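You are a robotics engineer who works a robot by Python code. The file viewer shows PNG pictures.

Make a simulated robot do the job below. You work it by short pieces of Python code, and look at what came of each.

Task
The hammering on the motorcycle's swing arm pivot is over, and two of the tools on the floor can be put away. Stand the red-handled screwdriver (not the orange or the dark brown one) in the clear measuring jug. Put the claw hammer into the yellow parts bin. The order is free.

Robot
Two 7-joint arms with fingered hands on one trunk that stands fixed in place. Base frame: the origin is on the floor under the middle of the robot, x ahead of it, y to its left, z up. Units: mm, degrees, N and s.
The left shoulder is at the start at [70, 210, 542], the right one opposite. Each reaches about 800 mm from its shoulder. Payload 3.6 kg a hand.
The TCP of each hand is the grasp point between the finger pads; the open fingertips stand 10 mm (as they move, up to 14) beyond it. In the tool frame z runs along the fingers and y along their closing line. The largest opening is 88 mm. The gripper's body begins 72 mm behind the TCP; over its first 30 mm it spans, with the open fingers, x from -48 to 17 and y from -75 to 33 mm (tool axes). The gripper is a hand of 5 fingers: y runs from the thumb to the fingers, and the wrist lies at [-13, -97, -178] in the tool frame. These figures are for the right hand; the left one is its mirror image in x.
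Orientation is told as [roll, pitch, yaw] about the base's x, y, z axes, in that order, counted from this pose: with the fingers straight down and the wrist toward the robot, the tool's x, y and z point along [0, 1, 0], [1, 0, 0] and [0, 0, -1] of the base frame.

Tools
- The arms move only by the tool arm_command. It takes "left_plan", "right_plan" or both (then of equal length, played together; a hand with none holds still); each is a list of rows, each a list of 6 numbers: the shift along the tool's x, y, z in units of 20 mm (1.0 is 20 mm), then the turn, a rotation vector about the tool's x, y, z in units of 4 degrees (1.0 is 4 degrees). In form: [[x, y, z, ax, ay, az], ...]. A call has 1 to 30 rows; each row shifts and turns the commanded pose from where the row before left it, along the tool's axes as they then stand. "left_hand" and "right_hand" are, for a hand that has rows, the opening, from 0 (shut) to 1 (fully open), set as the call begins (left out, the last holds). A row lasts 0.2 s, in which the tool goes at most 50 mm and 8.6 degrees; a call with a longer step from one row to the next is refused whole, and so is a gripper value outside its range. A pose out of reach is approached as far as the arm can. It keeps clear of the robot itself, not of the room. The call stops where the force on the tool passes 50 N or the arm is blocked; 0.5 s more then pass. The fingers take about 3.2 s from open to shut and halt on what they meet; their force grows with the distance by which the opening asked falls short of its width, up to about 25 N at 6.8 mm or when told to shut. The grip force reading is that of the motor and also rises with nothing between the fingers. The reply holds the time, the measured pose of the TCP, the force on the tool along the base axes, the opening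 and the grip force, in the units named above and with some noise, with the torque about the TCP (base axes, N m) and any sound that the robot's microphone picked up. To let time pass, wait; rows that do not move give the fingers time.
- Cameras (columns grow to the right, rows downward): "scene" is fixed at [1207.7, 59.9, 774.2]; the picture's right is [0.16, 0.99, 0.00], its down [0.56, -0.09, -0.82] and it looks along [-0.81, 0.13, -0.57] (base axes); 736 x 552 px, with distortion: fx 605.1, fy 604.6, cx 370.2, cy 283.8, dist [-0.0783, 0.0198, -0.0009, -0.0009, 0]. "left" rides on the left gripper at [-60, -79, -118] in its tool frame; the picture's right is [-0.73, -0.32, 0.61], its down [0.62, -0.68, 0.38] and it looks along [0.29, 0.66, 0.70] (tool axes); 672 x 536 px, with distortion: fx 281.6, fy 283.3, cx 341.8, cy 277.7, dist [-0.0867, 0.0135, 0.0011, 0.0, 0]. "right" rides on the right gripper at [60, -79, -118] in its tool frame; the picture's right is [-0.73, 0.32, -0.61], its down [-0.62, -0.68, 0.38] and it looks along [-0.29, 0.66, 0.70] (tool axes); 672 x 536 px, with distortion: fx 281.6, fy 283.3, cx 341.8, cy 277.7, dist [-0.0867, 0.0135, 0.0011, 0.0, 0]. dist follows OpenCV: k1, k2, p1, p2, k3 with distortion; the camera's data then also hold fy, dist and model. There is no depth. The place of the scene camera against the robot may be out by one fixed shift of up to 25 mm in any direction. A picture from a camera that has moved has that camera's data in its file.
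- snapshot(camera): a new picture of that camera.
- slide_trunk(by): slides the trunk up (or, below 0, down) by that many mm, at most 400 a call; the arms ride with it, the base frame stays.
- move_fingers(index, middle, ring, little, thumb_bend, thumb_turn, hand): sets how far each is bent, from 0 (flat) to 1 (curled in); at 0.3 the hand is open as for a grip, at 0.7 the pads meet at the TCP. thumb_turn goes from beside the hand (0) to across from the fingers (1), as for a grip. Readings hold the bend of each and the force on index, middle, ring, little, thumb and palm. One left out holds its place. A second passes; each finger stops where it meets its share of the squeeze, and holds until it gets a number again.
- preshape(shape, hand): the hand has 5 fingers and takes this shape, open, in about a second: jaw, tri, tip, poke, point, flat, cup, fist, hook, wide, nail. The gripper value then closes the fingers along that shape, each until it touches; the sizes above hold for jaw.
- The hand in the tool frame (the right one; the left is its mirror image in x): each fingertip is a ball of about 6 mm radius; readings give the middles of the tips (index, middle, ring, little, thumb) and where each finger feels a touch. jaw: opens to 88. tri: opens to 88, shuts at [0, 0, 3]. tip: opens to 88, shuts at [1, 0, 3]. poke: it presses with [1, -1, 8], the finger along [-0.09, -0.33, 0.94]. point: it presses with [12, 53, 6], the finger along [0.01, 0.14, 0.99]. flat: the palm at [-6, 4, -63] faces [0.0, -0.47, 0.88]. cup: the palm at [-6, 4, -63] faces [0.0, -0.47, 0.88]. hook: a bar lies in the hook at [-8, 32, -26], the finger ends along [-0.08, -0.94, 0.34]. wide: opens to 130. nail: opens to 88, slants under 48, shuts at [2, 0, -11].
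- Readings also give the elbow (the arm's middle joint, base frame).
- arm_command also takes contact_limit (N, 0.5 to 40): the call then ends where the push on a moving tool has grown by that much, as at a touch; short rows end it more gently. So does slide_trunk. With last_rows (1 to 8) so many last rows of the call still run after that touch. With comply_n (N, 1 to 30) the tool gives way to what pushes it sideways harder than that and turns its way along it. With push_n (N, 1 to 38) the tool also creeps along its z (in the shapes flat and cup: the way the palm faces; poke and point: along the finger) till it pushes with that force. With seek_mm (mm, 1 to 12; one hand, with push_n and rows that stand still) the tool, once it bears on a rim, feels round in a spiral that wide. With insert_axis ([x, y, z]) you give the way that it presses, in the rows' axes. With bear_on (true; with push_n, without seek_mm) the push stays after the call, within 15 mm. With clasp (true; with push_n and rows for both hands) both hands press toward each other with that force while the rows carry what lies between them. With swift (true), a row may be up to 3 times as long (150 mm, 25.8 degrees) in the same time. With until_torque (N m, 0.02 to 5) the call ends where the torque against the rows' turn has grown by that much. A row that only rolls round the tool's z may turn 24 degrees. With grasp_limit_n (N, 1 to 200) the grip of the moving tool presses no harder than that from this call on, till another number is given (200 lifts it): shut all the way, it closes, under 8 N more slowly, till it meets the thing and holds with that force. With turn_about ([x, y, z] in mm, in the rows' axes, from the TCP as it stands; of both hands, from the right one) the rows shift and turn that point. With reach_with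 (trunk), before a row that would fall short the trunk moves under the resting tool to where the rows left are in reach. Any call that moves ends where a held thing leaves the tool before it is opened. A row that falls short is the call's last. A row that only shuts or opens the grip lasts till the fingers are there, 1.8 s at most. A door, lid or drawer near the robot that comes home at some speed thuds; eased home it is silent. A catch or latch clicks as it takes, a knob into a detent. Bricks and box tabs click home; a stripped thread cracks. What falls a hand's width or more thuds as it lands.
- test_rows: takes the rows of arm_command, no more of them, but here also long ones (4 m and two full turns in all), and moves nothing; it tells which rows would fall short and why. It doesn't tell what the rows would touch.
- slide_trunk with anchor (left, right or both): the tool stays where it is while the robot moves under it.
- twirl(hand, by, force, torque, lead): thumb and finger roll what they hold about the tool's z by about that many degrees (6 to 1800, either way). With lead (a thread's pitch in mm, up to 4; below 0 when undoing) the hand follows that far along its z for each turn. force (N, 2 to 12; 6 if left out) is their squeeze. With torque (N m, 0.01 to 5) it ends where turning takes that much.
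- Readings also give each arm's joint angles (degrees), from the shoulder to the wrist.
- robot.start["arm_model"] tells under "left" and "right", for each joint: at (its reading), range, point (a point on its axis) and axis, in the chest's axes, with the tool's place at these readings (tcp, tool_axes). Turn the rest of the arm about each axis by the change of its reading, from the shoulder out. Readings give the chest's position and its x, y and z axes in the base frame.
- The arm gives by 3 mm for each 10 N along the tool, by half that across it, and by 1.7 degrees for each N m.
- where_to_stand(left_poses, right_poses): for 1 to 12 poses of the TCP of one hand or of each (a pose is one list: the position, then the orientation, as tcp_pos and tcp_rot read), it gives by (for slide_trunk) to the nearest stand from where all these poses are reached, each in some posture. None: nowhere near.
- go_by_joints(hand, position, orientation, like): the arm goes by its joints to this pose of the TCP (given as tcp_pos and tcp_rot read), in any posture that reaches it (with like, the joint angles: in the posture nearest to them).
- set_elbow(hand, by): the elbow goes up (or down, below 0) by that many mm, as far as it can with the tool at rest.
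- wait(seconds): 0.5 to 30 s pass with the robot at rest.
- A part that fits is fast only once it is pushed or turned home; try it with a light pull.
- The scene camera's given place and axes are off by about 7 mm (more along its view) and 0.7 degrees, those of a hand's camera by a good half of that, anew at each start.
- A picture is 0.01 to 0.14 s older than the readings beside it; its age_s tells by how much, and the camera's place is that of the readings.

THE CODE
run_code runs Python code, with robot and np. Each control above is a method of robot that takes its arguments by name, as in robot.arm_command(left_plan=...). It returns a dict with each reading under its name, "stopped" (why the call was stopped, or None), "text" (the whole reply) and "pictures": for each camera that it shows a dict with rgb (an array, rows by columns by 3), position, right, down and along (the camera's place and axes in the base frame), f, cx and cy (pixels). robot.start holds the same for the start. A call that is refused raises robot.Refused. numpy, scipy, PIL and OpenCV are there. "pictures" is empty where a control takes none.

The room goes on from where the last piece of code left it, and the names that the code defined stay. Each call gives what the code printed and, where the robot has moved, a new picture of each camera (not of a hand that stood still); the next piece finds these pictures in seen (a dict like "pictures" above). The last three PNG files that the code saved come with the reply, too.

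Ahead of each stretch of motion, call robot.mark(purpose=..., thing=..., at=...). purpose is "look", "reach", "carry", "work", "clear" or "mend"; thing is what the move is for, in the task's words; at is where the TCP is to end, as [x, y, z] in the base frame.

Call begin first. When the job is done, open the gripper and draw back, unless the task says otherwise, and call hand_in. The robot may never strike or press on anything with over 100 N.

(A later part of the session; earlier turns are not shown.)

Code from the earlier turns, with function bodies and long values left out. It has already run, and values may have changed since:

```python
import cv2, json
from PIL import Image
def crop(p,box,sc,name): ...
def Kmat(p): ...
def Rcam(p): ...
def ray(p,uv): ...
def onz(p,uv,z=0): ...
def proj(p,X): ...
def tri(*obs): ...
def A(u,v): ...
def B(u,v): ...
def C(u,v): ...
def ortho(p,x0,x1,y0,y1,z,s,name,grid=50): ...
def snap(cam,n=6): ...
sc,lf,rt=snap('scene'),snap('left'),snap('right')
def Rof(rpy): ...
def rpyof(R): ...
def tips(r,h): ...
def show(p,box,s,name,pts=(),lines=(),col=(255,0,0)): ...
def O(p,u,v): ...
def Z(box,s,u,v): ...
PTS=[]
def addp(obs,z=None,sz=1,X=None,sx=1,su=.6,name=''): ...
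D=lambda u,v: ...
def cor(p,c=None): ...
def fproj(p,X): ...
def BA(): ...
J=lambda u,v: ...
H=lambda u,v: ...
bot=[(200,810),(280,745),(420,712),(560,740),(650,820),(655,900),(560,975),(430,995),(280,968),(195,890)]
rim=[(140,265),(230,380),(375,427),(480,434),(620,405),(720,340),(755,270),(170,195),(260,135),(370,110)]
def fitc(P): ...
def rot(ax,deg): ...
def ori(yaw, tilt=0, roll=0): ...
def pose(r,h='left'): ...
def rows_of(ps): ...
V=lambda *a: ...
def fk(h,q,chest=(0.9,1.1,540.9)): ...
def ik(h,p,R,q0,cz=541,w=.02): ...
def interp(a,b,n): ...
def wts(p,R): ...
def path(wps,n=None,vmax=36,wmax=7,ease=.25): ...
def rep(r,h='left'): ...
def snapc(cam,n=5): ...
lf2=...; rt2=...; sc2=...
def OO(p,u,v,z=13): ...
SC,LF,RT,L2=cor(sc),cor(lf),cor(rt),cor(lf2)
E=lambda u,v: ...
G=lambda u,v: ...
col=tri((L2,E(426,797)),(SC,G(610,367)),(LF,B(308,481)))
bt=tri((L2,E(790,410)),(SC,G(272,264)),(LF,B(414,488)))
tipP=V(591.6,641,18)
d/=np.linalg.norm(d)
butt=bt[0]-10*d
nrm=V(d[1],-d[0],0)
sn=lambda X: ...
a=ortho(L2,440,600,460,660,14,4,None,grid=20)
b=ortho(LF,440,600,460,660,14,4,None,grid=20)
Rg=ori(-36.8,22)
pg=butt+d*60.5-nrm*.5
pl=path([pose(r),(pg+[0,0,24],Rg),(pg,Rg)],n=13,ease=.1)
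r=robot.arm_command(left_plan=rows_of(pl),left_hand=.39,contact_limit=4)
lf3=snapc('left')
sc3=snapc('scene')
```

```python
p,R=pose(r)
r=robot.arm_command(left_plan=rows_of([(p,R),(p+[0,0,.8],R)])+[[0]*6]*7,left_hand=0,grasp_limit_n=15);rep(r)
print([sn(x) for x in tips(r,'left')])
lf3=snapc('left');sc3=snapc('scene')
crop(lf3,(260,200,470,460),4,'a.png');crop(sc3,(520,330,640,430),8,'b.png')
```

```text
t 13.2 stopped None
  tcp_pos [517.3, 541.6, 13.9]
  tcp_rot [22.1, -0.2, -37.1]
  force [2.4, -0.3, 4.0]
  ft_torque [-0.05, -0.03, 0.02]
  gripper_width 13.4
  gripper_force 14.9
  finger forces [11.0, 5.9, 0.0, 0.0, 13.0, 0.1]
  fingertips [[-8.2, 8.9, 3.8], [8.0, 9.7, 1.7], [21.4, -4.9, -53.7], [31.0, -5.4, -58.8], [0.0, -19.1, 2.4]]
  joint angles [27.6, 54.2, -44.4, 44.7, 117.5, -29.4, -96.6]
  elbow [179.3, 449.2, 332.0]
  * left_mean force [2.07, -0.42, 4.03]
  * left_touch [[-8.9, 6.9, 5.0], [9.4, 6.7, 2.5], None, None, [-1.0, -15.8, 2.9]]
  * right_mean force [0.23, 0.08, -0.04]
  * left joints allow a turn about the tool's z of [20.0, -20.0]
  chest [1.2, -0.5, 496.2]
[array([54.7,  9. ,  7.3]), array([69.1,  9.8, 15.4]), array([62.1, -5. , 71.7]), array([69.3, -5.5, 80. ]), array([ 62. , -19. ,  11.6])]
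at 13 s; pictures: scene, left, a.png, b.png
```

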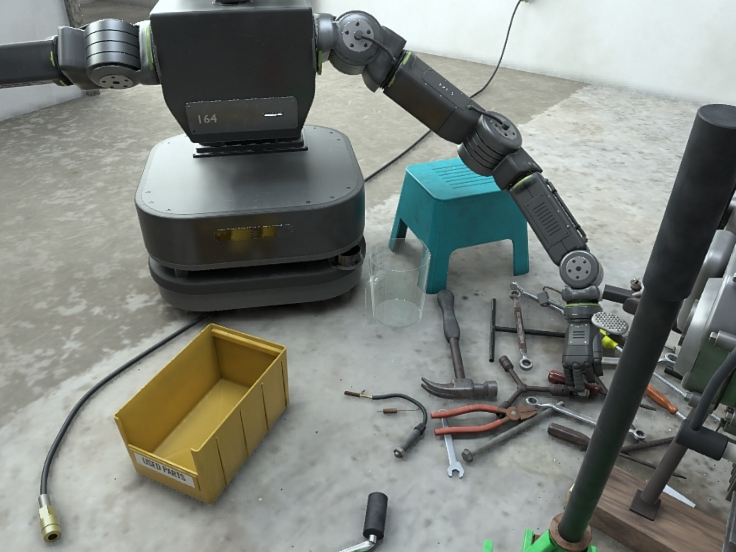

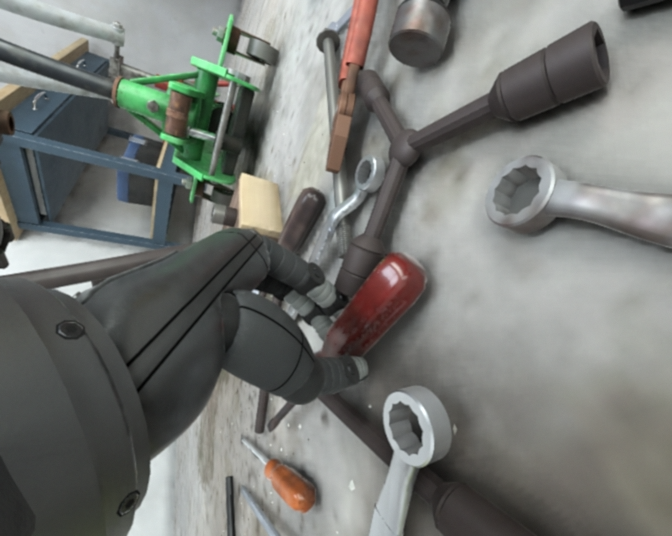

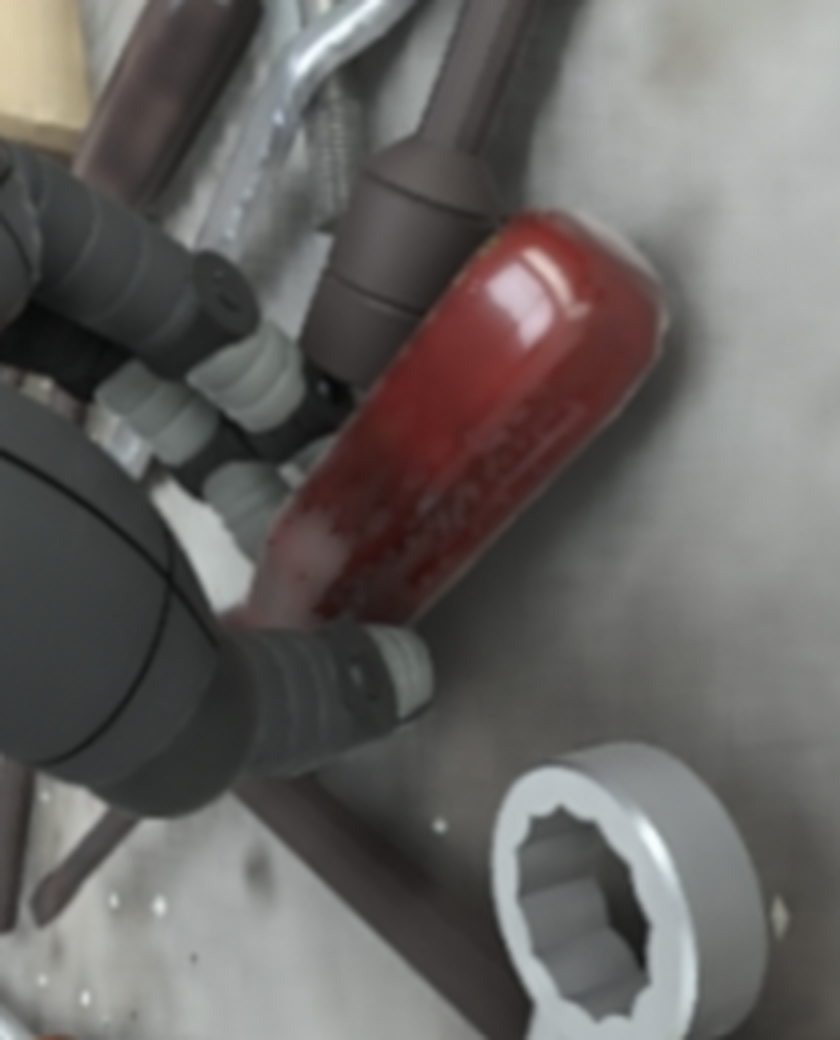

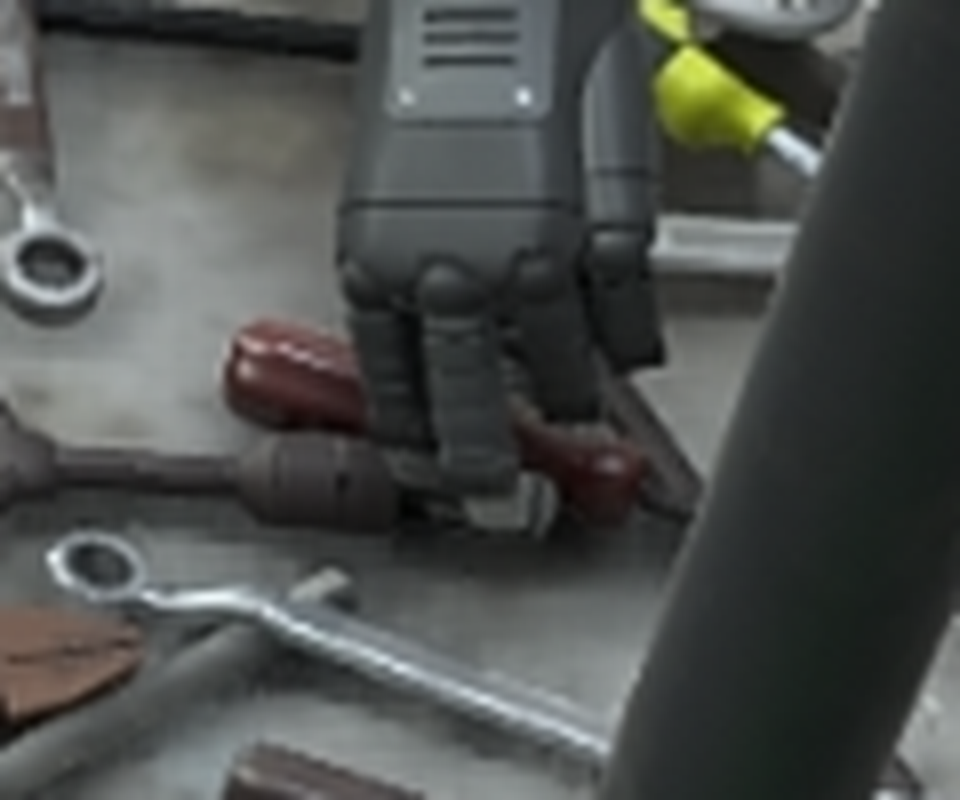

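```python
robot.mark(purpose='carry',thing='red-handled screwdriver',at=[215,270,130])
p,R=pose(r)
pl=[(p+V(-.1*z,-.1*z,z),R) for z in (0,3,9,19,33,50,68,80)]
r=robot.arm_command(left_plan=rows_of(pl));rep(r)
lf4=snapc('left');sc4=snapc('scene')
crop(lf4,(240,200,450,460),4,'a.png');crop(sc4,(530,290,690,400),8,'b.png')
```

```text
t 15.2 stopped None
  tcp_pos [508.2, 534.4, 89.5]
  tcp_rot [22.2, 0.0, -37.0]
  force [-0.4, 0.2, -1.4]
  ft_torque [0.04, -0.01, 0.0]
  gripper_width 11.7
  gripper_force 14.8
  finger forces [7.8, 5.8, 0.0, 0.1, 12.9, 0.0]
  fingertips [[-9.6, 8.1, 4.5], [6.8, 10.4, 3.7], [21.1, -3.3, -54.8], [30.3, -4.0, -59.7], [0.0, -19.1, 2.4]]
  joint angles [30.1, 71.0, -55.0, 68.7, 110.3, -24.2, -72.8]
  elbow [146.7, 491.4, 400.3]
  * left_touch [[-8.3, 4.8, 2.5], [7.4, 5.8, 2.3], None, None, [-1.8, -14.2, 3.6]]
  * left joints allow a turn about the tool's z of [70.0, -10.0]
  chest [1.5, -0.2, 496.1]
at 15 s; pictures: scene, left, a.png, b.png
```

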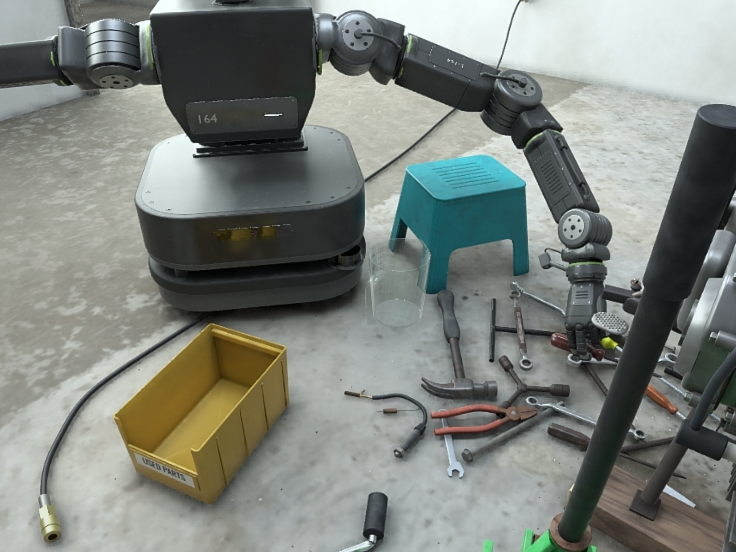

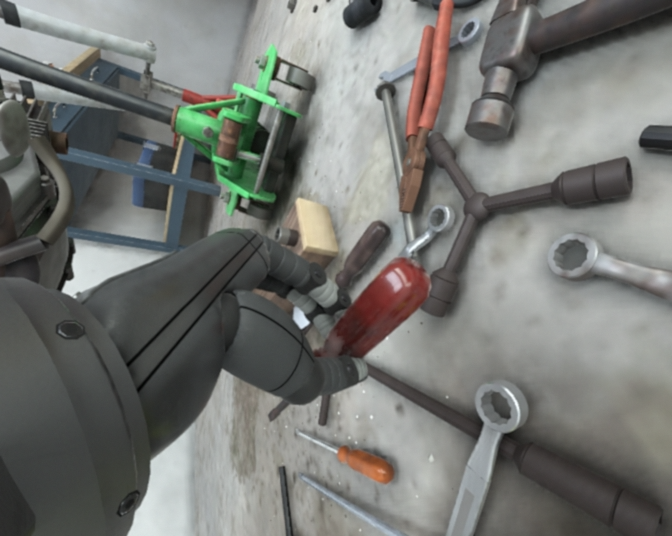

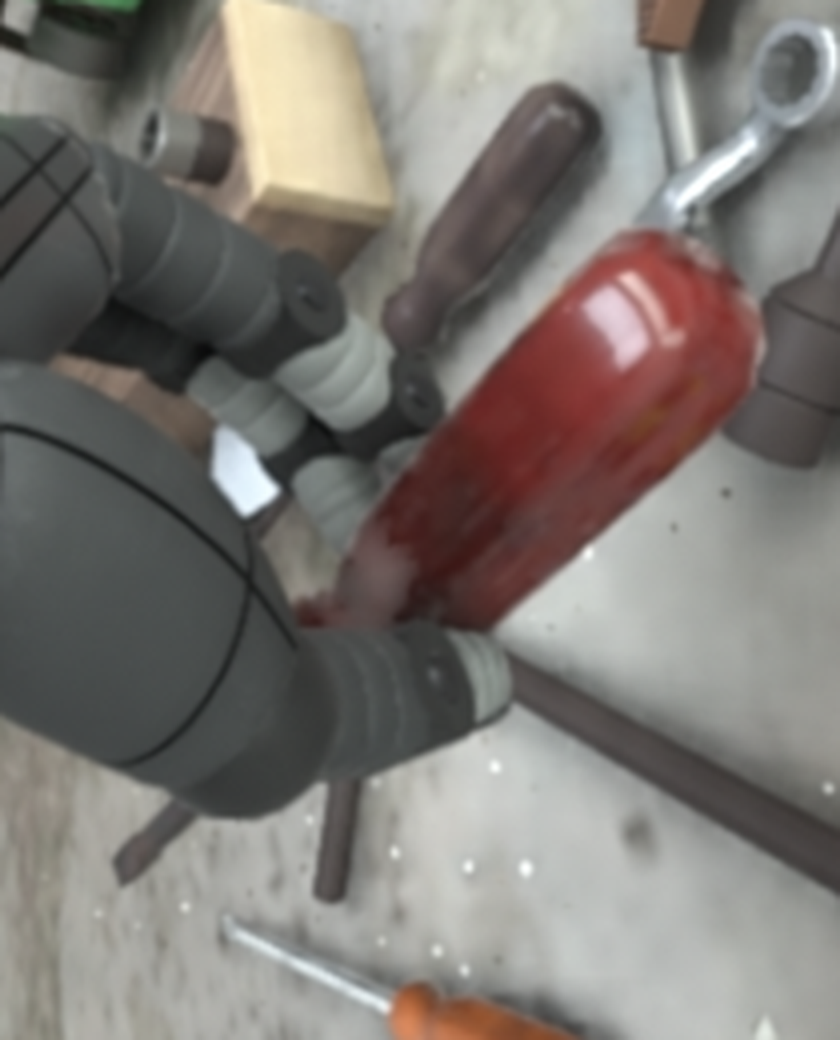

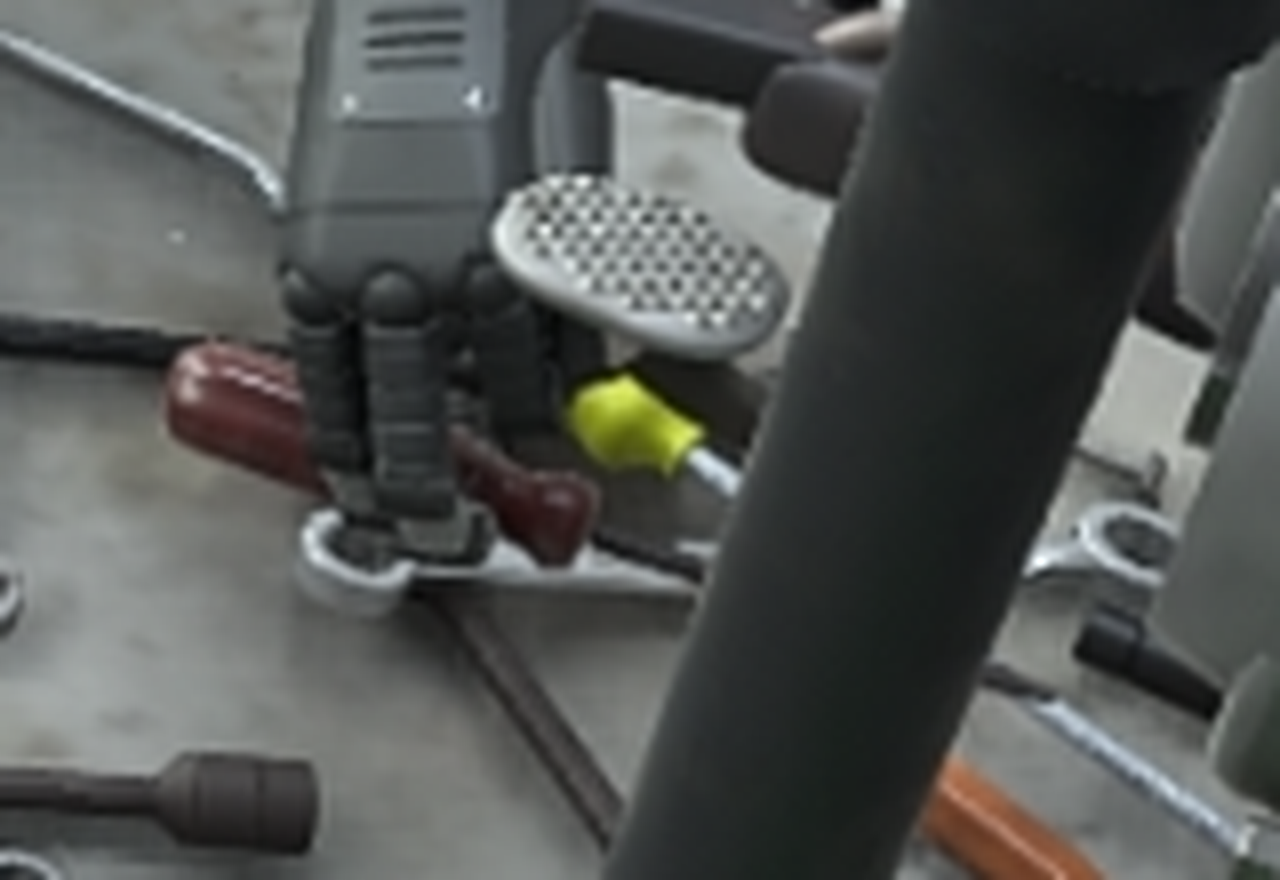

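```python
L4,S4=cor(lf4),cor(sc4);p,R=pose(r)
E4=lambda u,v:Z((240,200),4,u,v);G4=lambda u,v:Z((530,290),8,u,v)
bb=tri((L4,E4(662,332)),(S4,G4(217,394)));print(bb)
def onsphere(cam,uv,c,rad,far=True):
    o,dd=ray(cam,uv);b=(c-o)@dd;h=np.sqrt(max(0,rad**2-((c-o)@(c-o)-b*b)));return o+dd*(b+h if far else b-h)
tp=onsphere(L4,E4(117,873),bb[0],175.5);ax=(tp-bb[0])/175.5
print('collar check',proj(S4,bb[0]+74.2*ax),G4(555,517))
tip_t=R.T@(tp-p);ax_t=R.T@ax;print(tip_t,ax_t.round(3).tolist())
jb=fitc([onz(SC,J(*u),2) for u in bot]);print(jb,[(z,fitc([onz(SC,J(*u),z) for u in rim])[0]) for z in (140,145)])
JC=jb[0][:2];JH=144
def chain(*ns):
    out=[]
    for a,b in zip(ns[:-1],ns[1:]): out+=[V(*a)+(V(*b)-V(*a))*t for t in np.linspace(0,1,6)]
    return out
def handmodel(o):
    return np.array(chain((-10,22,-62,9),(-11,37+o/2,-25,9),(-10,21+o,-5,8),(-9,8+o,4,6))+chain((8,24,-62,9),(8,40+o/2,-25,9),(7,23+o,-5,8),(7,10+o,4,6))+chain((24,22,-62,9),(23,24,-20,9),(21,0,-35,8),(21,-3,-50,6))+chain((39,15,-66,9),(37,20,-30,9),(32,0,-40,7))+chain((0,-25,-80,20),(0,-42,-40,13),(0,-31-o/3,-12,9),(0,-19-o/2,2,7))+chain((32,8,-72,17),(30,-35,-100,19))+chain((13,-45,-109,37),(13,-97,-178,48))+[V(-62,-84,-124,24)])
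HM=handmodel(14)
def jugclear(p,R,M):
    X=p+M[:,:3]@R.T;rr=np.linalg.norm(X[:,:2]-JC,axis=1);q=np.c_[rr,X[:,2]];a=V(47,0);b=V(58,JH)
    t=np.clip((q-a)@(b-a)/((b-a)@(b-a)),0,1);return np.linalg.norm(q-(a+t[:,None]*(b-a)),axis=1)-M[:,3]-1
SM=np.array([[*(tip_t-ax_t*s),3 if s<92 else 11.5] for s in np.linspace(0,175,36)])
for tilt in (-30,-36,-42,-48):
  for roll in (0,8):
    Rj=ori(-90,tilt,roll);a=Rj@ax_t;best=None
    for dx in range(-10,44,2):
        for dy in range(-30,30,2):
            pj=V(JC[0]+dx,JC[1]+dy,4)-Rj@tip_t
            if np.linalg.norm(pj[:2]-JC)>45: continue
            c=min(jugclear(pj,Rj,HM).min(),jugclear(pj,Rj,SM).min()+4)
            if best is None or c>best[0]: best=(round(c,1),dx,dy,pj)
    print(tilt,roll,'lean',round(np.degrees(np.arccos(-a[2]))),best)
```

```text
(array([470.2, 497.7,  90.9]), [1.3, 1.3])
collar check [[598.2 354.3]] (598.9375, 354.1875)
[114.7  11.9  42.3] [0.926, 0.115, 0.36]
(array([240.7, 267. ,  48.1]), np.float64(1.368605479844497)) [(140, array([234. , 268.2,  58.9])), (145, array([241.8, 266.5,  58.4]))]
-30 0 lean 39 (np.float64(-7.2), 42, -8, array([204.6, 270.9,  97.9]))
-30 8 lean 38 (np.float64(-7.2), 42, 4, array([205.2, 276.9,  99. ]))
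-36 0 lean 33 (np.float64(-3.6), 40, -12, array([212.8, 266.9, 105.6]))
-36 8 lean 32 (np.float64(-2.6), 38, 0, array([211.5, 272.9, 106.6]))
-42 0 lean 27 (np.float64(-4.1), 22, -10, array([205.8, 268.9, 112.1]))
-42 8 lean 26 (np.float64(-2.6), 22, 2, array([206.6, 274.9, 113.1]))
-48 0 lean 22 (np.float64(-6.5), 4, -8, array([199.4, 270.9, 117.5]))
-48 8 lean 20 (np.float64(-5.4), 6, 2, array([202.3, 274.9, 118.3]))
at 15 s; pictures: none, as the robot has not moved
```

```python
HM=handmodel(11)
for h0 in (4,14,24):
 for tilt in (-38,-44,-50):
  for roll in (4,14):
    Rj=ori(-90,tilt,roll);a=Rj@ax_t;best=None
    for dx in range(-10,44,2):
        for dy in range(-30,30,2):
            pj=V(JC[0]+dx,JC[1]+dy,h0)-Rj@tip_t
            if np.linalg.norm(pj[:2]-JC)>45: continue
            ch=jugclear(pj,Rj,HM);c=min(ch.min(),jugclear(pj,Rj,SM).min()+4)
            if best is None or c>best[0]: best=(round(float(c),1),dx,dy,pj,HM[np.argsort(ch)[:3],:3].round().tolist())
    print(h0,tilt,roll,'lean',round(np.degrees(np.arccos(-a[2]))),best)
for yw in (-70,-90,-105):
    Rj=ori(yw,-42,8)
    pl=path([pose(r),(V(420,420,225),ori(-60,-5,3)),(V(250,285,285),Rj)])
    t=robot.test_rows(left_plan=rows_of(pl+[(V(207,273,240),Rj),(V(207,273,115),Rj)]));print(yw,len(pl),t['text'].split('\n')[0],'wrist',V(207,273,115)+Rj@V(13,-97,-178),'cam',V(207,273,115)+Rj@V(-60,-79,-118))
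```

```text
4 -38 4 lean 31 (-2.2, 32, -6, array([208.8, 269.9, 108.5]), [[-11.0, 42.0, -25.0], [-11.0, 42.0, -25.0], [-11.0, 40.0, -21.0]])
4 -38 14 lean 30 (-1.7, 32, 10, array([209.4, 278.3, 109.2]), [[-11.0, 42.0, -25.0], [-11.0, 42.0, -25.0], [31.0, -9.0, -83.0]])
4 -44 4 lean 25 (-3.3, 14, -2, array([202.1, 273.9, 114.6]), [[-10.0, 32.0, -5.0], [-10.0, 32.0, -5.0], [0.0, -35.0, -12.0]])
4 -44 14 lean 24 (-2.4, 16, 12, array([204.7, 280.3, 115.2]), [[0.0, -35.0, -12.0], [0.0, -35.0, -12.0], [31.0, -18.0, -89.0]])
4 -50 4 lean 19 (-6.3, -2, -2, array([198. , 273.9, 119.5]), [[31.0, -18.0, -89.0], [-10.0, 32.0, -5.0], [-10.0, 32.0, -5.0]])
4 -50 14 lean 18 (-5.6, 0, 10, array([200.6, 278.3, 120.1]), [[31.0, -18.0, -89.0], [-10.0, 32.0, -5.0], [-10.0, 32.0, -5.0]])
14 -38 4 lean 31 (1.4, 36, -4, array([212.8, 271.9, 118.5]), [[32.0, 8.0, -72.0], [0.0, -41.0, -34.0], [0.0, -42.0, -40.0]])
14 -38 14 lean 30 (1.0, 34, 10, array([211.4, 278.3, 119.2]), [[-11.0, 42.0, -25.0], [-11.0, 42.0, -25.0], [-11.0, 40.0, -21.0]])
14 -44 4 lean 25 (1.4, 20, -4, array([208.1, 271.9, 124.6]), [[-10.0, 32.0, -5.0], [-10.0, 32.0, -5.0], [32.0, -1.0, -78.0]])
14 -44 14 lean 24 (0.9, 20, 10, array([208.7, 278.3, 125.2]), [[-11.0, 42.0, -25.0], [-11.0, 42.0, -25.0], [32.0, 8.0, -72.0]])
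14 -50 4 lean 19 (-0.7, 4, -2, array([204. , 273.9, 129.5]), [[31.0, -9.0, -83.0], [0.0, -35.0, -12.0], [0.0, -35.0, -12.0]])
14 -50 14 lean 18 (-0.9, 4, 12, array([204.6, 280.3, 130.1]), [[0.0, -24.0, 2.0], [0.0, -35.0, -12.0], [0.0, -35.0, -12.0]])
24 -38 4 lean 31 (5.0, 38, -4, array([214.8, 271.9, 128.5]), [[8.0, 46.0, -25.0], [8.0, 46.0, -25.0], [0.0, -38.0, -23.0]])
24 -38 14 lean 30 (4.0, 38, 10, array([215.4, 278.3, 129.2]), [[0.0, -35.0, -12.0], [0.0, -35.0, -12.0], [-11.0, 42.0, -25.0]])
24 -44 4 lean 25 (5.1, 24, -4, array([212.1, 271.9, 134.6]), [[8.0, 46.0, -25.0], [8.0, 46.0, -25.0], [39.0, 15.0, -66.0]])
24 -44 14 lean 24 (4.1, 22, 10, array([210.7, 278.3, 135.2]), [[0.0, -33.0, -9.0], [0.0, -35.0, -12.0], [0.0, -35.0, -12.0]])
24 -50 4 lean 19 (3.9, 8, -4, array([208. , 271.9, 139.5]), [[-10.0, 32.0, -5.0], [-10.0, 32.0, -5.0], [32.0, 8.0, -72.0]])
24 -50 14 lean 18 (3.3, 8, 10, array([208.6, 278.3, 140.1]), [[-10.0, 32.0, -5.0], [-10.0, 32.0, -5.0], [32.0, 8.0, -72.0]])
-70 17 every row is in reach wrist [311.  386.7 247.3] cam [224.3 345.1 250.2]
-90 18 left hand would fall short: row 13, 14, 15, 16, 17, 18 (row 13: joint 3, 6 at its end (1 is at the shoulder); short by 11.0 mm and 2.0 degrees; another posture of the arm reaches the last pose; with reach_with the robot looks for a place from which the rows are in reach) wrist [343.6 344.3 247.3] cam [248.  334.8 250.2]
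-105 21 left hand would fall short: row 14, 15, 16, 17, 18, 19, 20, 21 (row 14: joint 3, 6 at its end (1 is at the shoulder); short by 5.0 mm and 1.0 degrees; another posture of the arm reaches the last pose; with reach_with the robot looks for a place from which the rows are in reach) wrist [357.4 306.5 247.3] cam [262.6 322.1 250.2]
at 15 s; pictures: scene
```

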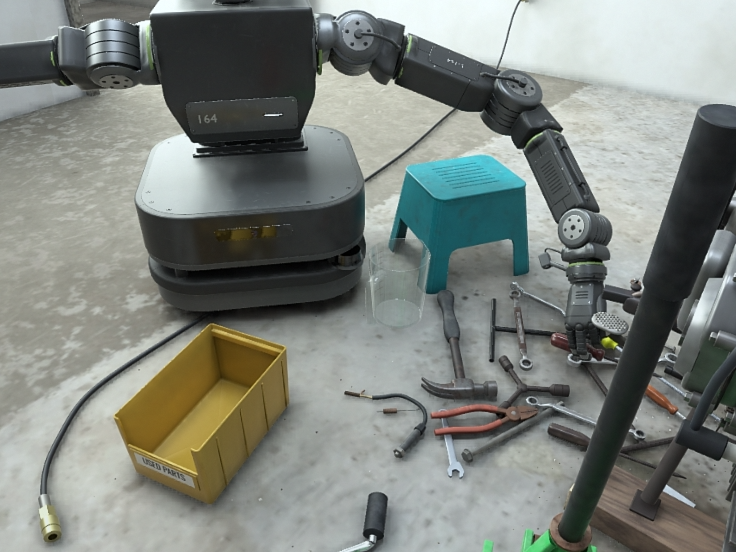

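```python
YJ=-70
Rh=ori(YJ,-41,7);ex=rot([0,0,1],YJ+90)@V(1,0,0);ey=rot([0,0,1],YJ+90)@V(0,1,0)
ph=V(*JC,165)+22*ex-Rh@tip_t;print(ph)
pl=path([pose(r),(V(400,420,235),ori(-54,-10,3)),(ph,Rh)],vmax=32,wmax=6)
print([(p+R@tip_t).round().tolist() for p,R in pl])
t=robot.test_rows(left_plan=rows_of(pl));print(t['text'])
if t['text'].startswith('every'):
    r=robot.arm_command(left_plan=rows_of(pl));rep(r)
    lf5=snapc('left');sc5=snapc('scene');p,R=pose(r)
    th=np.linspace(0,2*np.pi,60);circ=lambda rad,z:np.c_[JC[0]+rad*np.cos(th),JC[1]+rad*np.sin(th),np.full(60,z)]
    show(cor(lf5),(150,100,672,536),2.4,'a.png',[p+R@tip_t],[circ(48,2),circ(58.5,144)])
    show(cor(sc5),(340,60,520,340),4.5,'b.png',[p+R@tip_t,p+R@(tip_t-175*ax_t)])
```

```text
[204.6 260.9 273. ]
[[591.0, 625.0, 94.0], [590.0, 623.0, 95.0], [588.0, 618.0, 100.0], [584.0, 609.0, 108.0], [578.0, 596.0, 119.0], [568.0, 579.0, 132.0], [555.0, 558.0, 146.0], [540.0, 536.0, 158.0], [522.0, 512.0, 167.0], [500.0, 485.0, 172.0], [477.0, 458.0, 173.0], [451.0, 431.0, 173.0], [424.0, 404.0, 173.0], [396.0, 379.0, 173.0], [367.0, 355.0, 172.0], [337.0, 331.0, 171.0], [310.0, 310.0, 169.0], [289.0, 294.0, 168.0], [274.0, 283.0, 166.0], [264.0, 277.0, 165.0], [261.0, 275.0, 165.0]]
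every row is in reach
left fingertips at the last pose, as now bent (base frame): [[197.0, 251.0, 277.0], [210.0, 253.0, 267.0], [254.0, 275.0, 303.0], [264.0, 279.0, 300.0], [198.0, 279.0, 275.0]]
t 19.9 stopped None
  tcp_pos [204.6, 261.5, 275.6]
  tcp_rot [-41.1, 5.3, -74.5]
  force [0.0, -0.9, -1.1]
  ft_torque [0.02, 0.0, -0.01]
  gripper_width 12.1
  gripper_force 15.5
  finger forces [8.2, 5.3, 0.0, 0.0, 13.3, 0.1]
  fingertips [[-7.3, 9.1, 4.3], [6.3, 8.9, 2.9], [21.1, -3.3, -54.8], [30.3, -4.0, -59.7], [-0.9, -18.4, 1.8]]
  joint angles [30.3, 98.7, -53.9, 131.3, 133.0, -69.0, -42.0]
  elbow [73.3, 514.8, 524.6]
  * left_touch [[-6.9, 6.0, 2.8], [7.3, 6.7, 2.6], None, None, [-1.9, -15.0, 3.0]]
  * left joints allow a turn about the tool's z of [20.0, -30.0]
  chest [1.2, -0.3, 496.2]
at 20 s; pictures: scene, left, a.png, b.png
```

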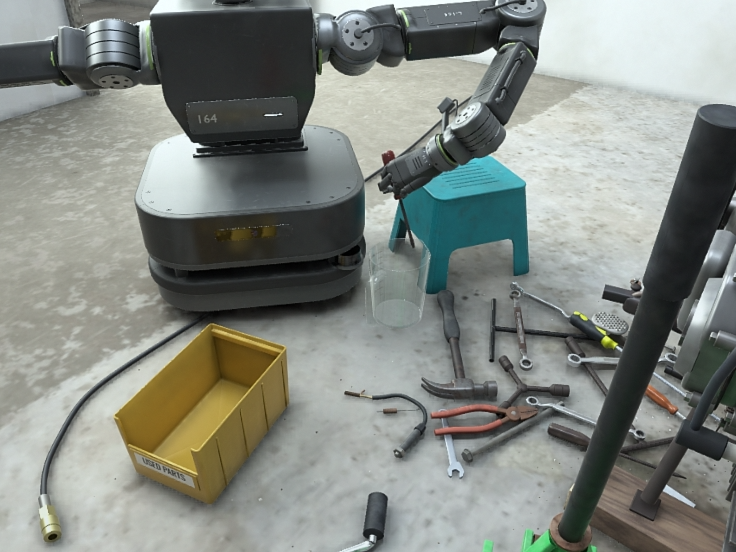

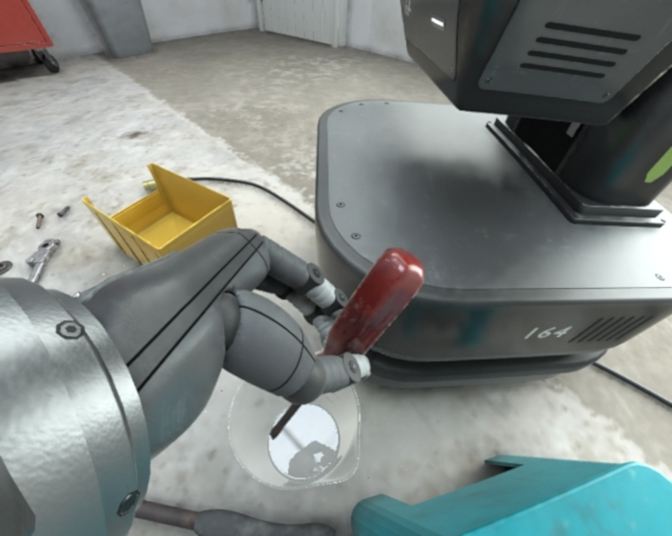

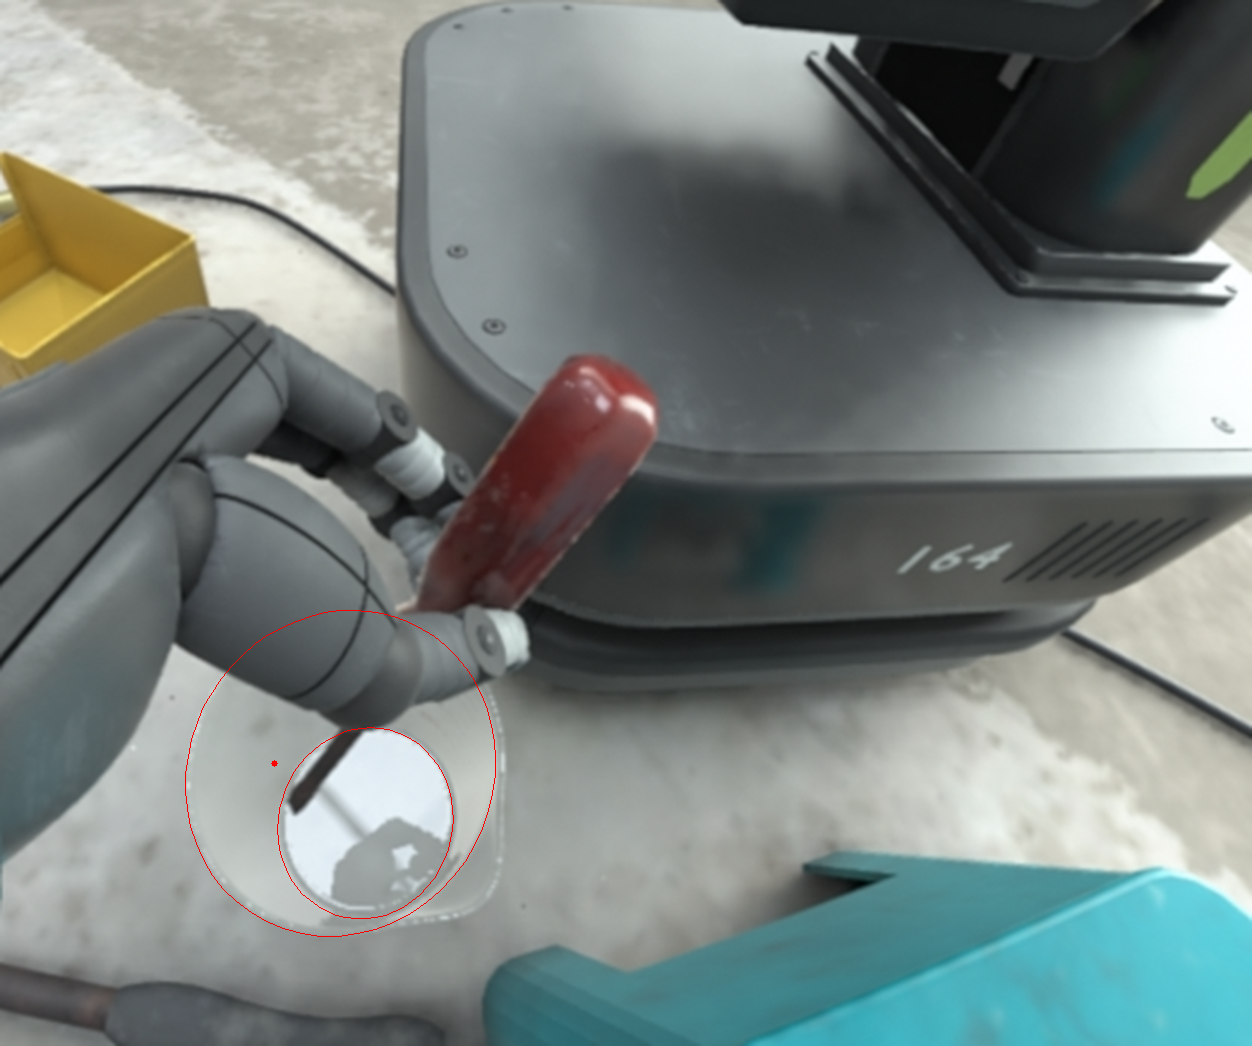

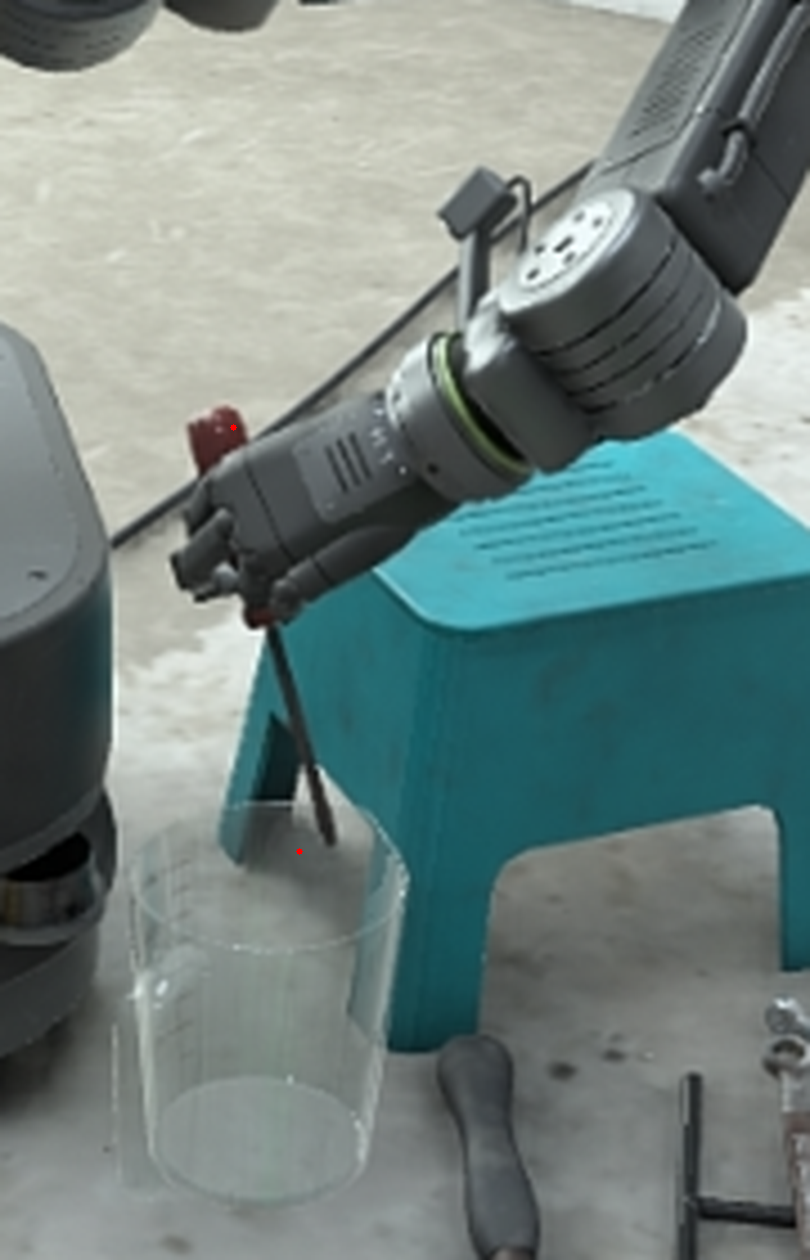

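```python
L5,S5=cor(lf5),cor(sc5);p,R=pose(r)
E5=lambda u,v:Z((150,100),2.4,u,v);G5=lambda u,v:Z((340,60),4.5,u,v)
tp=tri((L5,E5(293,809)),(S5,G5(331,846)));bb=tri((L5,E5(598,410)),(S5,G5(218,433)));print(tp,bb,np.linalg.norm(tp[0]-bb[0]))
tip_t=R.T@(tp[0]-p);ax_t=R.T@(tp[0]-bb[0]);ax_t/=np.linalg.norm(ax_t);print(tip_t,ax_t.round(3).tolist(),tip_t-ax_t*tip_t[0]/ax_t[0])
print('rim from hand',fitc([onz(L5,E5(*u),144) for u in [(188,780),(215,690),(205,855),(260,910),(330,928),(497,700)]]),fitc([onz(L5,E5(*u),3) for u in [(284,820),(310,885),(370,908),(430,880),(452,810),(425,748),(380,729)]]))
def drawM(cam,box,s,name,p,R,M):
    im=show(cam,box,s,None);X=p+M[:,:3]@R.T;U=(proj(cam,X)-box[:2]+.5)*s;dz=(X-cam['position'])@cam['along']
    for u,z_,m in zip(U,dz,M):
        if z_>40: cv2.circle(im,(int(u[0]),int(u[1])),int(m[3]*cam['f']/z_*s),(255,255,0),1)
    Image.fromarray(im).save(name)
drawM(S5,(365,85,515,215),8,'a.png',p,R,handmodel(0))
drawM(L5,(150,200,450,460),4,'b.png',p,R,handmodel(0)[[0,5,11,17,18,23,29,35,71,77,83]])
SM=np.array([[*(tip_t-ax_t*s),3 if s<92 else 11.5] for s in np.linspace(0,175,36)])
for h0 in (4,12,20):
 for tilt in (-36,-41,-46):
  for roll in (0,7):
    Rj=ori(YJ,tilt,roll);a=Rj@ax_t;best=None
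    for dx in range(-10,44,2):
        for dy in range(-20,36,2):
            pj=V(*JC,h0)+dx*ex+dy*ey-Rj@tip_t
            if np.linalg.norm(pj[:2]-JC)>45: continue
            ch=jugclear(pj,Rj,HM);c=min(ch.min(),jugclear(pj,Rj,SM).min()+2)
            if best is None or c>best[0]: best=(round(float(c),1),dx,dy,pj,HM[np.argsort(ch)[:1],:3].round().tolist())
    print(h0,tilt,roll,'lean',round(np.degrees(np.arccos(-a[2]))),best)
```

```text
(array([254.4, 289.9, 164.4]), [0.6, 0.6]) (array([179.1, 251.8, 321.9]), [2.7, 2.7]) 178.64480980223527
[115.5  -3.7  47.9] [0.932, -0.011, 0.363] [ 0.  -2.3  2.8]
rim from hand (array([238.2, 264.4,  59.9]), np.float64(1.0214024728616593)) (array([238.6, 265.4,  45.8]), np.float64(0.9085656073548947))
4 -36 0 lean 33 (-3.6, 40, 0, array([218.3, 254.8, 110.6]), [[32.0, 8.0, -72.0]])
4 -36 7 lean 33 (-3.8, 42, 18, array([215.5, 266.8, 110. ]), [[32.0, -1.0, -78.0]])
4 -41 0 lean 28 (-2.2, 26, 4, array([212.7, 257.1, 115.9]), [[32.0, -1.0, -78.0]])
4 -41 7 lean 28 (-2.1, 26, 16, array([210.1, 262.7, 115.3]), [[32.0, -1.0, -78.0]])
4 -46 0 lean 23 (-2.6, 10, 4, array([207. , 255. , 120.3]), [[31.0, -9.0, -83.0]])
4 -46 7 lean 23 (-2.9, 10, 16, array([204.4, 260.6, 119.8]), [[31.0, -9.0, -83.0]])
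12 -36 0 lean 33 (0.7, 40, 4, array([216.9, 258.6, 118.6]), [[-11.0, 42.0, -25.0]])
12 -36 7 lean 33 (0.2, 42, 18, array([215.5, 266.8, 118. ]), [[32.0, 8.0, -72.0]])
12 -41 0 lean 28 (2.4, 26, 6, array([212. , 259. , 123.9]), [[0.0, -41.0, -34.0]])
12 -41 7 lean 28 (1.5, 26, 16, array([210.1, 262.7, 123.3]), [[-11.0, 42.0, -25.0]])
12 -46 0 lean 23 (1.1, 14, 6, array([210.1, 258.3, 128.3]), [[32.0, 8.0, -72.0]])
12 -46 7 lean 23 (1.1, 14, 18, array([207.4, 263.9, 127.8]), [[32.0, -1.0, -78.0]])
20 -36 0 lean 33 (4.4, 40, 6, array([216.2, 260.5, 126.6]), [[8.0, 46.0, -25.0]])
20 -36 7 lean 33 (3.4, 40, 16, array([214.3, 264.3, 126. ]), [[-11.0, 42.0, -25.0]])
20 -41 0 lean 28 (4.7, 30, 6, array([215.8, 260.3, 131.9]), [[8.0, 46.0, -25.0]])
20 -41 7 lean 28 (4.7, 28, 16, array([212. , 263.4, 131.3]), [[0.0, -35.0, -12.0]])
20 -46 0 lean 23 (4.8, 16, 6, array([212. , 259. , 136.3]), [[-10.0, 32.0, -5.0]])
20 -46 7 lean 23 (4.2, 16, 16, array([210. , 262.7, 135.8]), [[-10.0, 32.0, -5.0]])
at 20 s; pictures: a.png, b.png
```

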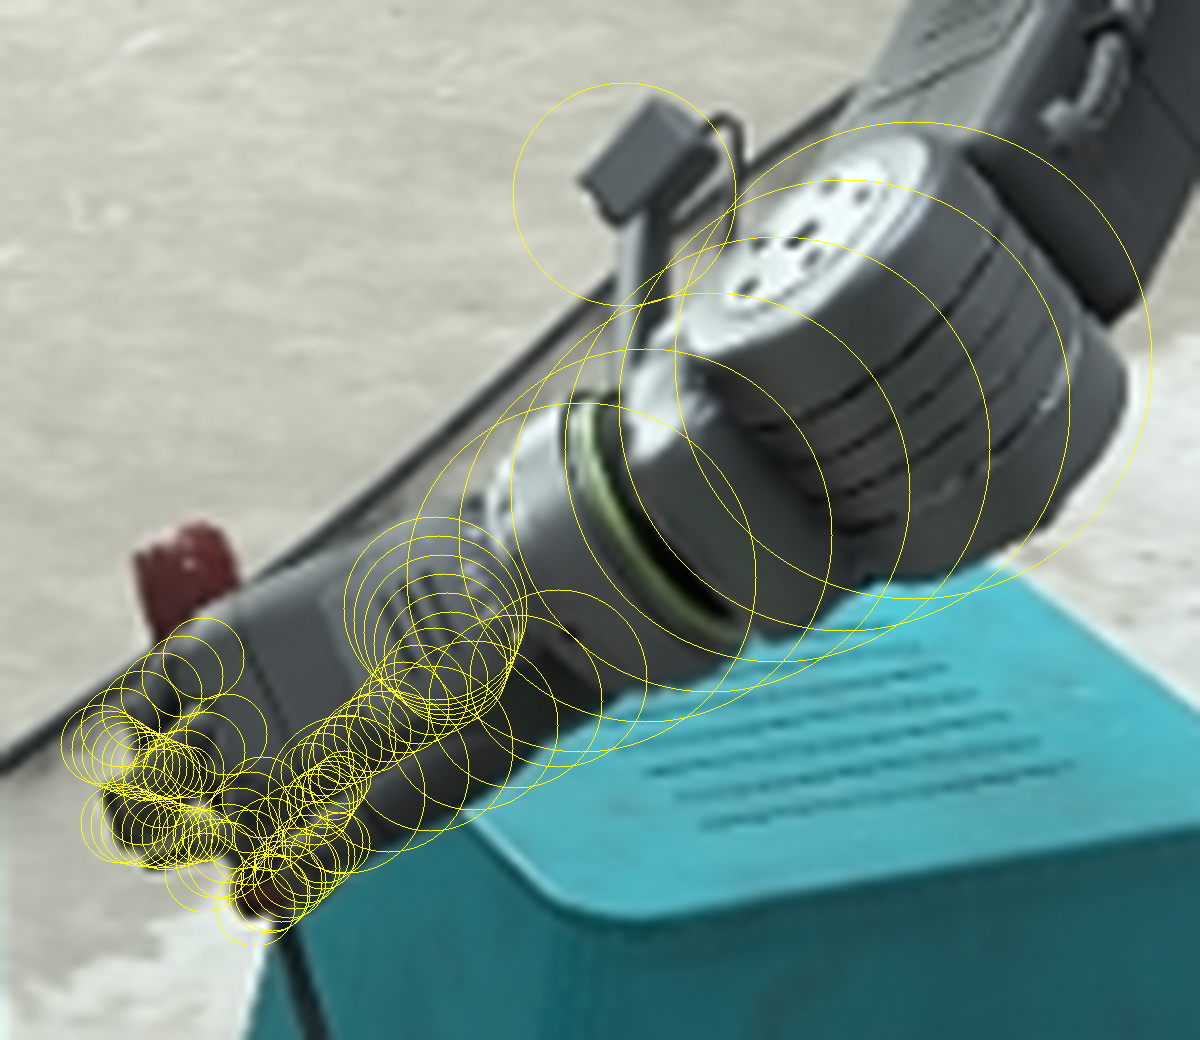

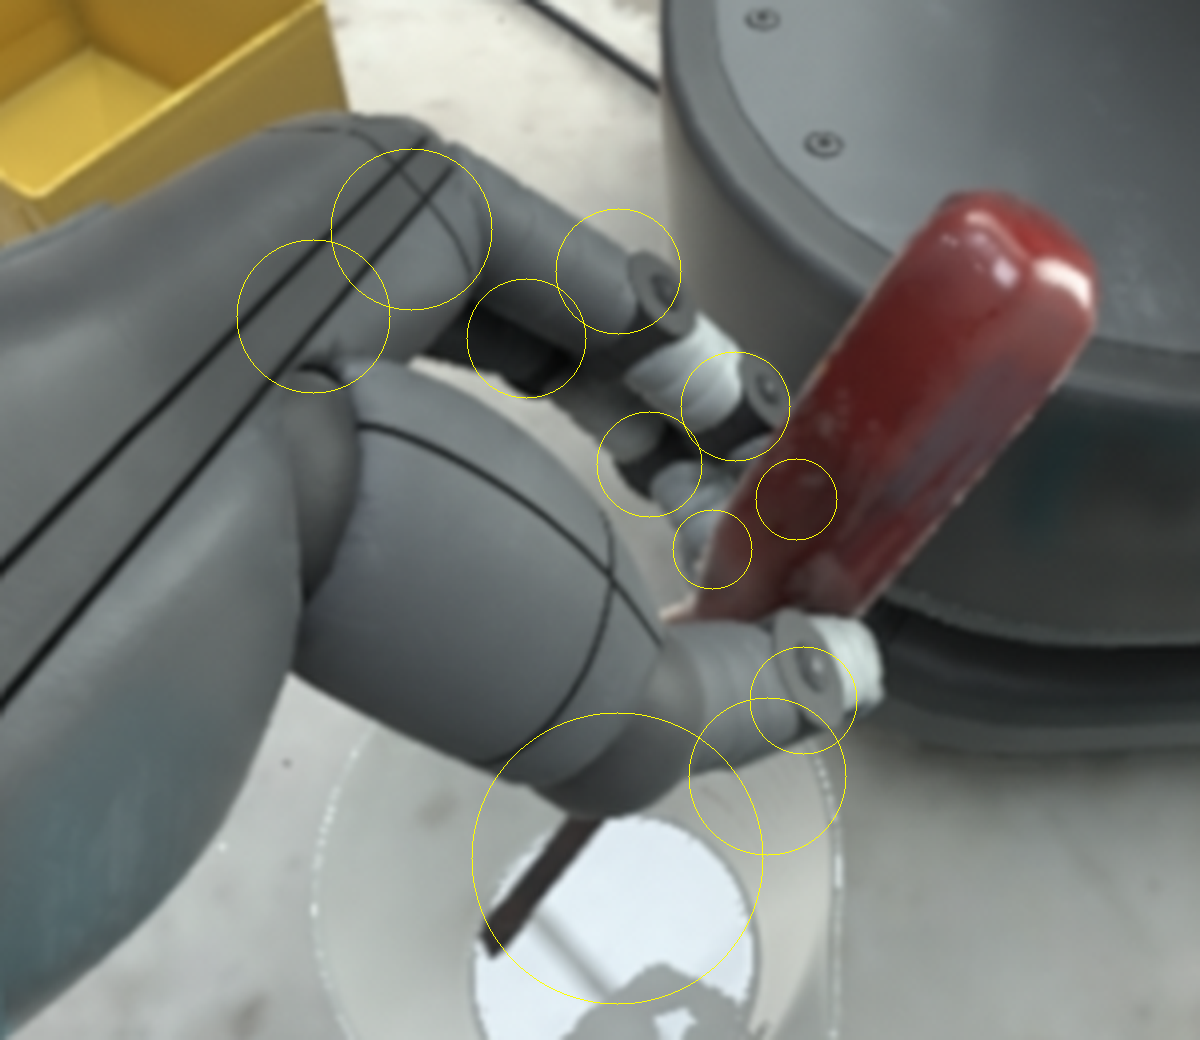

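```python
JC=V(239.5,266)
Rj=ori(YJ,-41,3);pj=V(*JC,1)+26*ex+12*ey-Rj@tip_t;print(pj)
robot.mark(purpose='carry',thing='red-handled screwdriver',at=pj.round().tolist())
pl=path([pose(r),(pj+[0,0,30],Rj)],vmax=24)
t=robot.test_rows(left_plan=rows_of(pl+[(pj,Rj)]));print(t['text'])
if t['text'].startswith('every'):
    r=robot.arm_command(left_plan=rows_of(pl));rep(r)
    lf6=snapc('left');sc6=snapc('scene');p,R=pose(r);print(p+R@tip_t)
    show(cor(lf6),(150,180,520,536),3,'a.png',[p+R@tip_t],[circ(47,2),circ(59,144)])
    show(cor(sc6),(345,170,485,340),6,'b.png',[p+R@tip_t])
```

```text
[209.4 261.2 112.7]
every row is in reach
left fingertips at the last pose, as now bent (base frame): [[204.0, 250.0, 113.0], [215.0, 253.0, 105.0], [258.0, 278.0, 140.0], [268.0, 283.0, 137.0], [202.0, 277.0, 112.0]]
t 21.9 stopped None
  tcp_pos [208.7, 259.6, 143.4]
  tcp_rot [-41.1, 2.2, -72.2]
  force [-0.2, 0.8, -1.4]
  ft_torque [-0.01, 0.01, 0.0]
  gripper_width 12.4
  gripper_force 14.5
  finger forces [8.2, 6.3, 0.1, 0.0, 13.9, 0.0]
  fingertips [[-7.3, 9.1, 4.3], [7.9, 9.9, 3.4], [21.1, -3.3, -54.8], [30.3, -4.0, -59.7], [0.8, -17.7, 2.0]]
  joint angles [20.2, 84.2, -62.8, 116.2, 124.1, -59.1, -53.8]
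  elbow [104.5, 513.3, 445.7]
  * left_touch [[-6.6, 5.8, 3.0], [9.2, 6.4, 1.0], None, None, [-0.9, -14.6, 3.3]]
  * left joints allow a turn about the tool's z of [30.0, -90.0]
  chest [1.2, -0.3, 496.2]
[259.1 284.2  31.6]
at 22 s; pictures: scene, left, a.png, b.png
```

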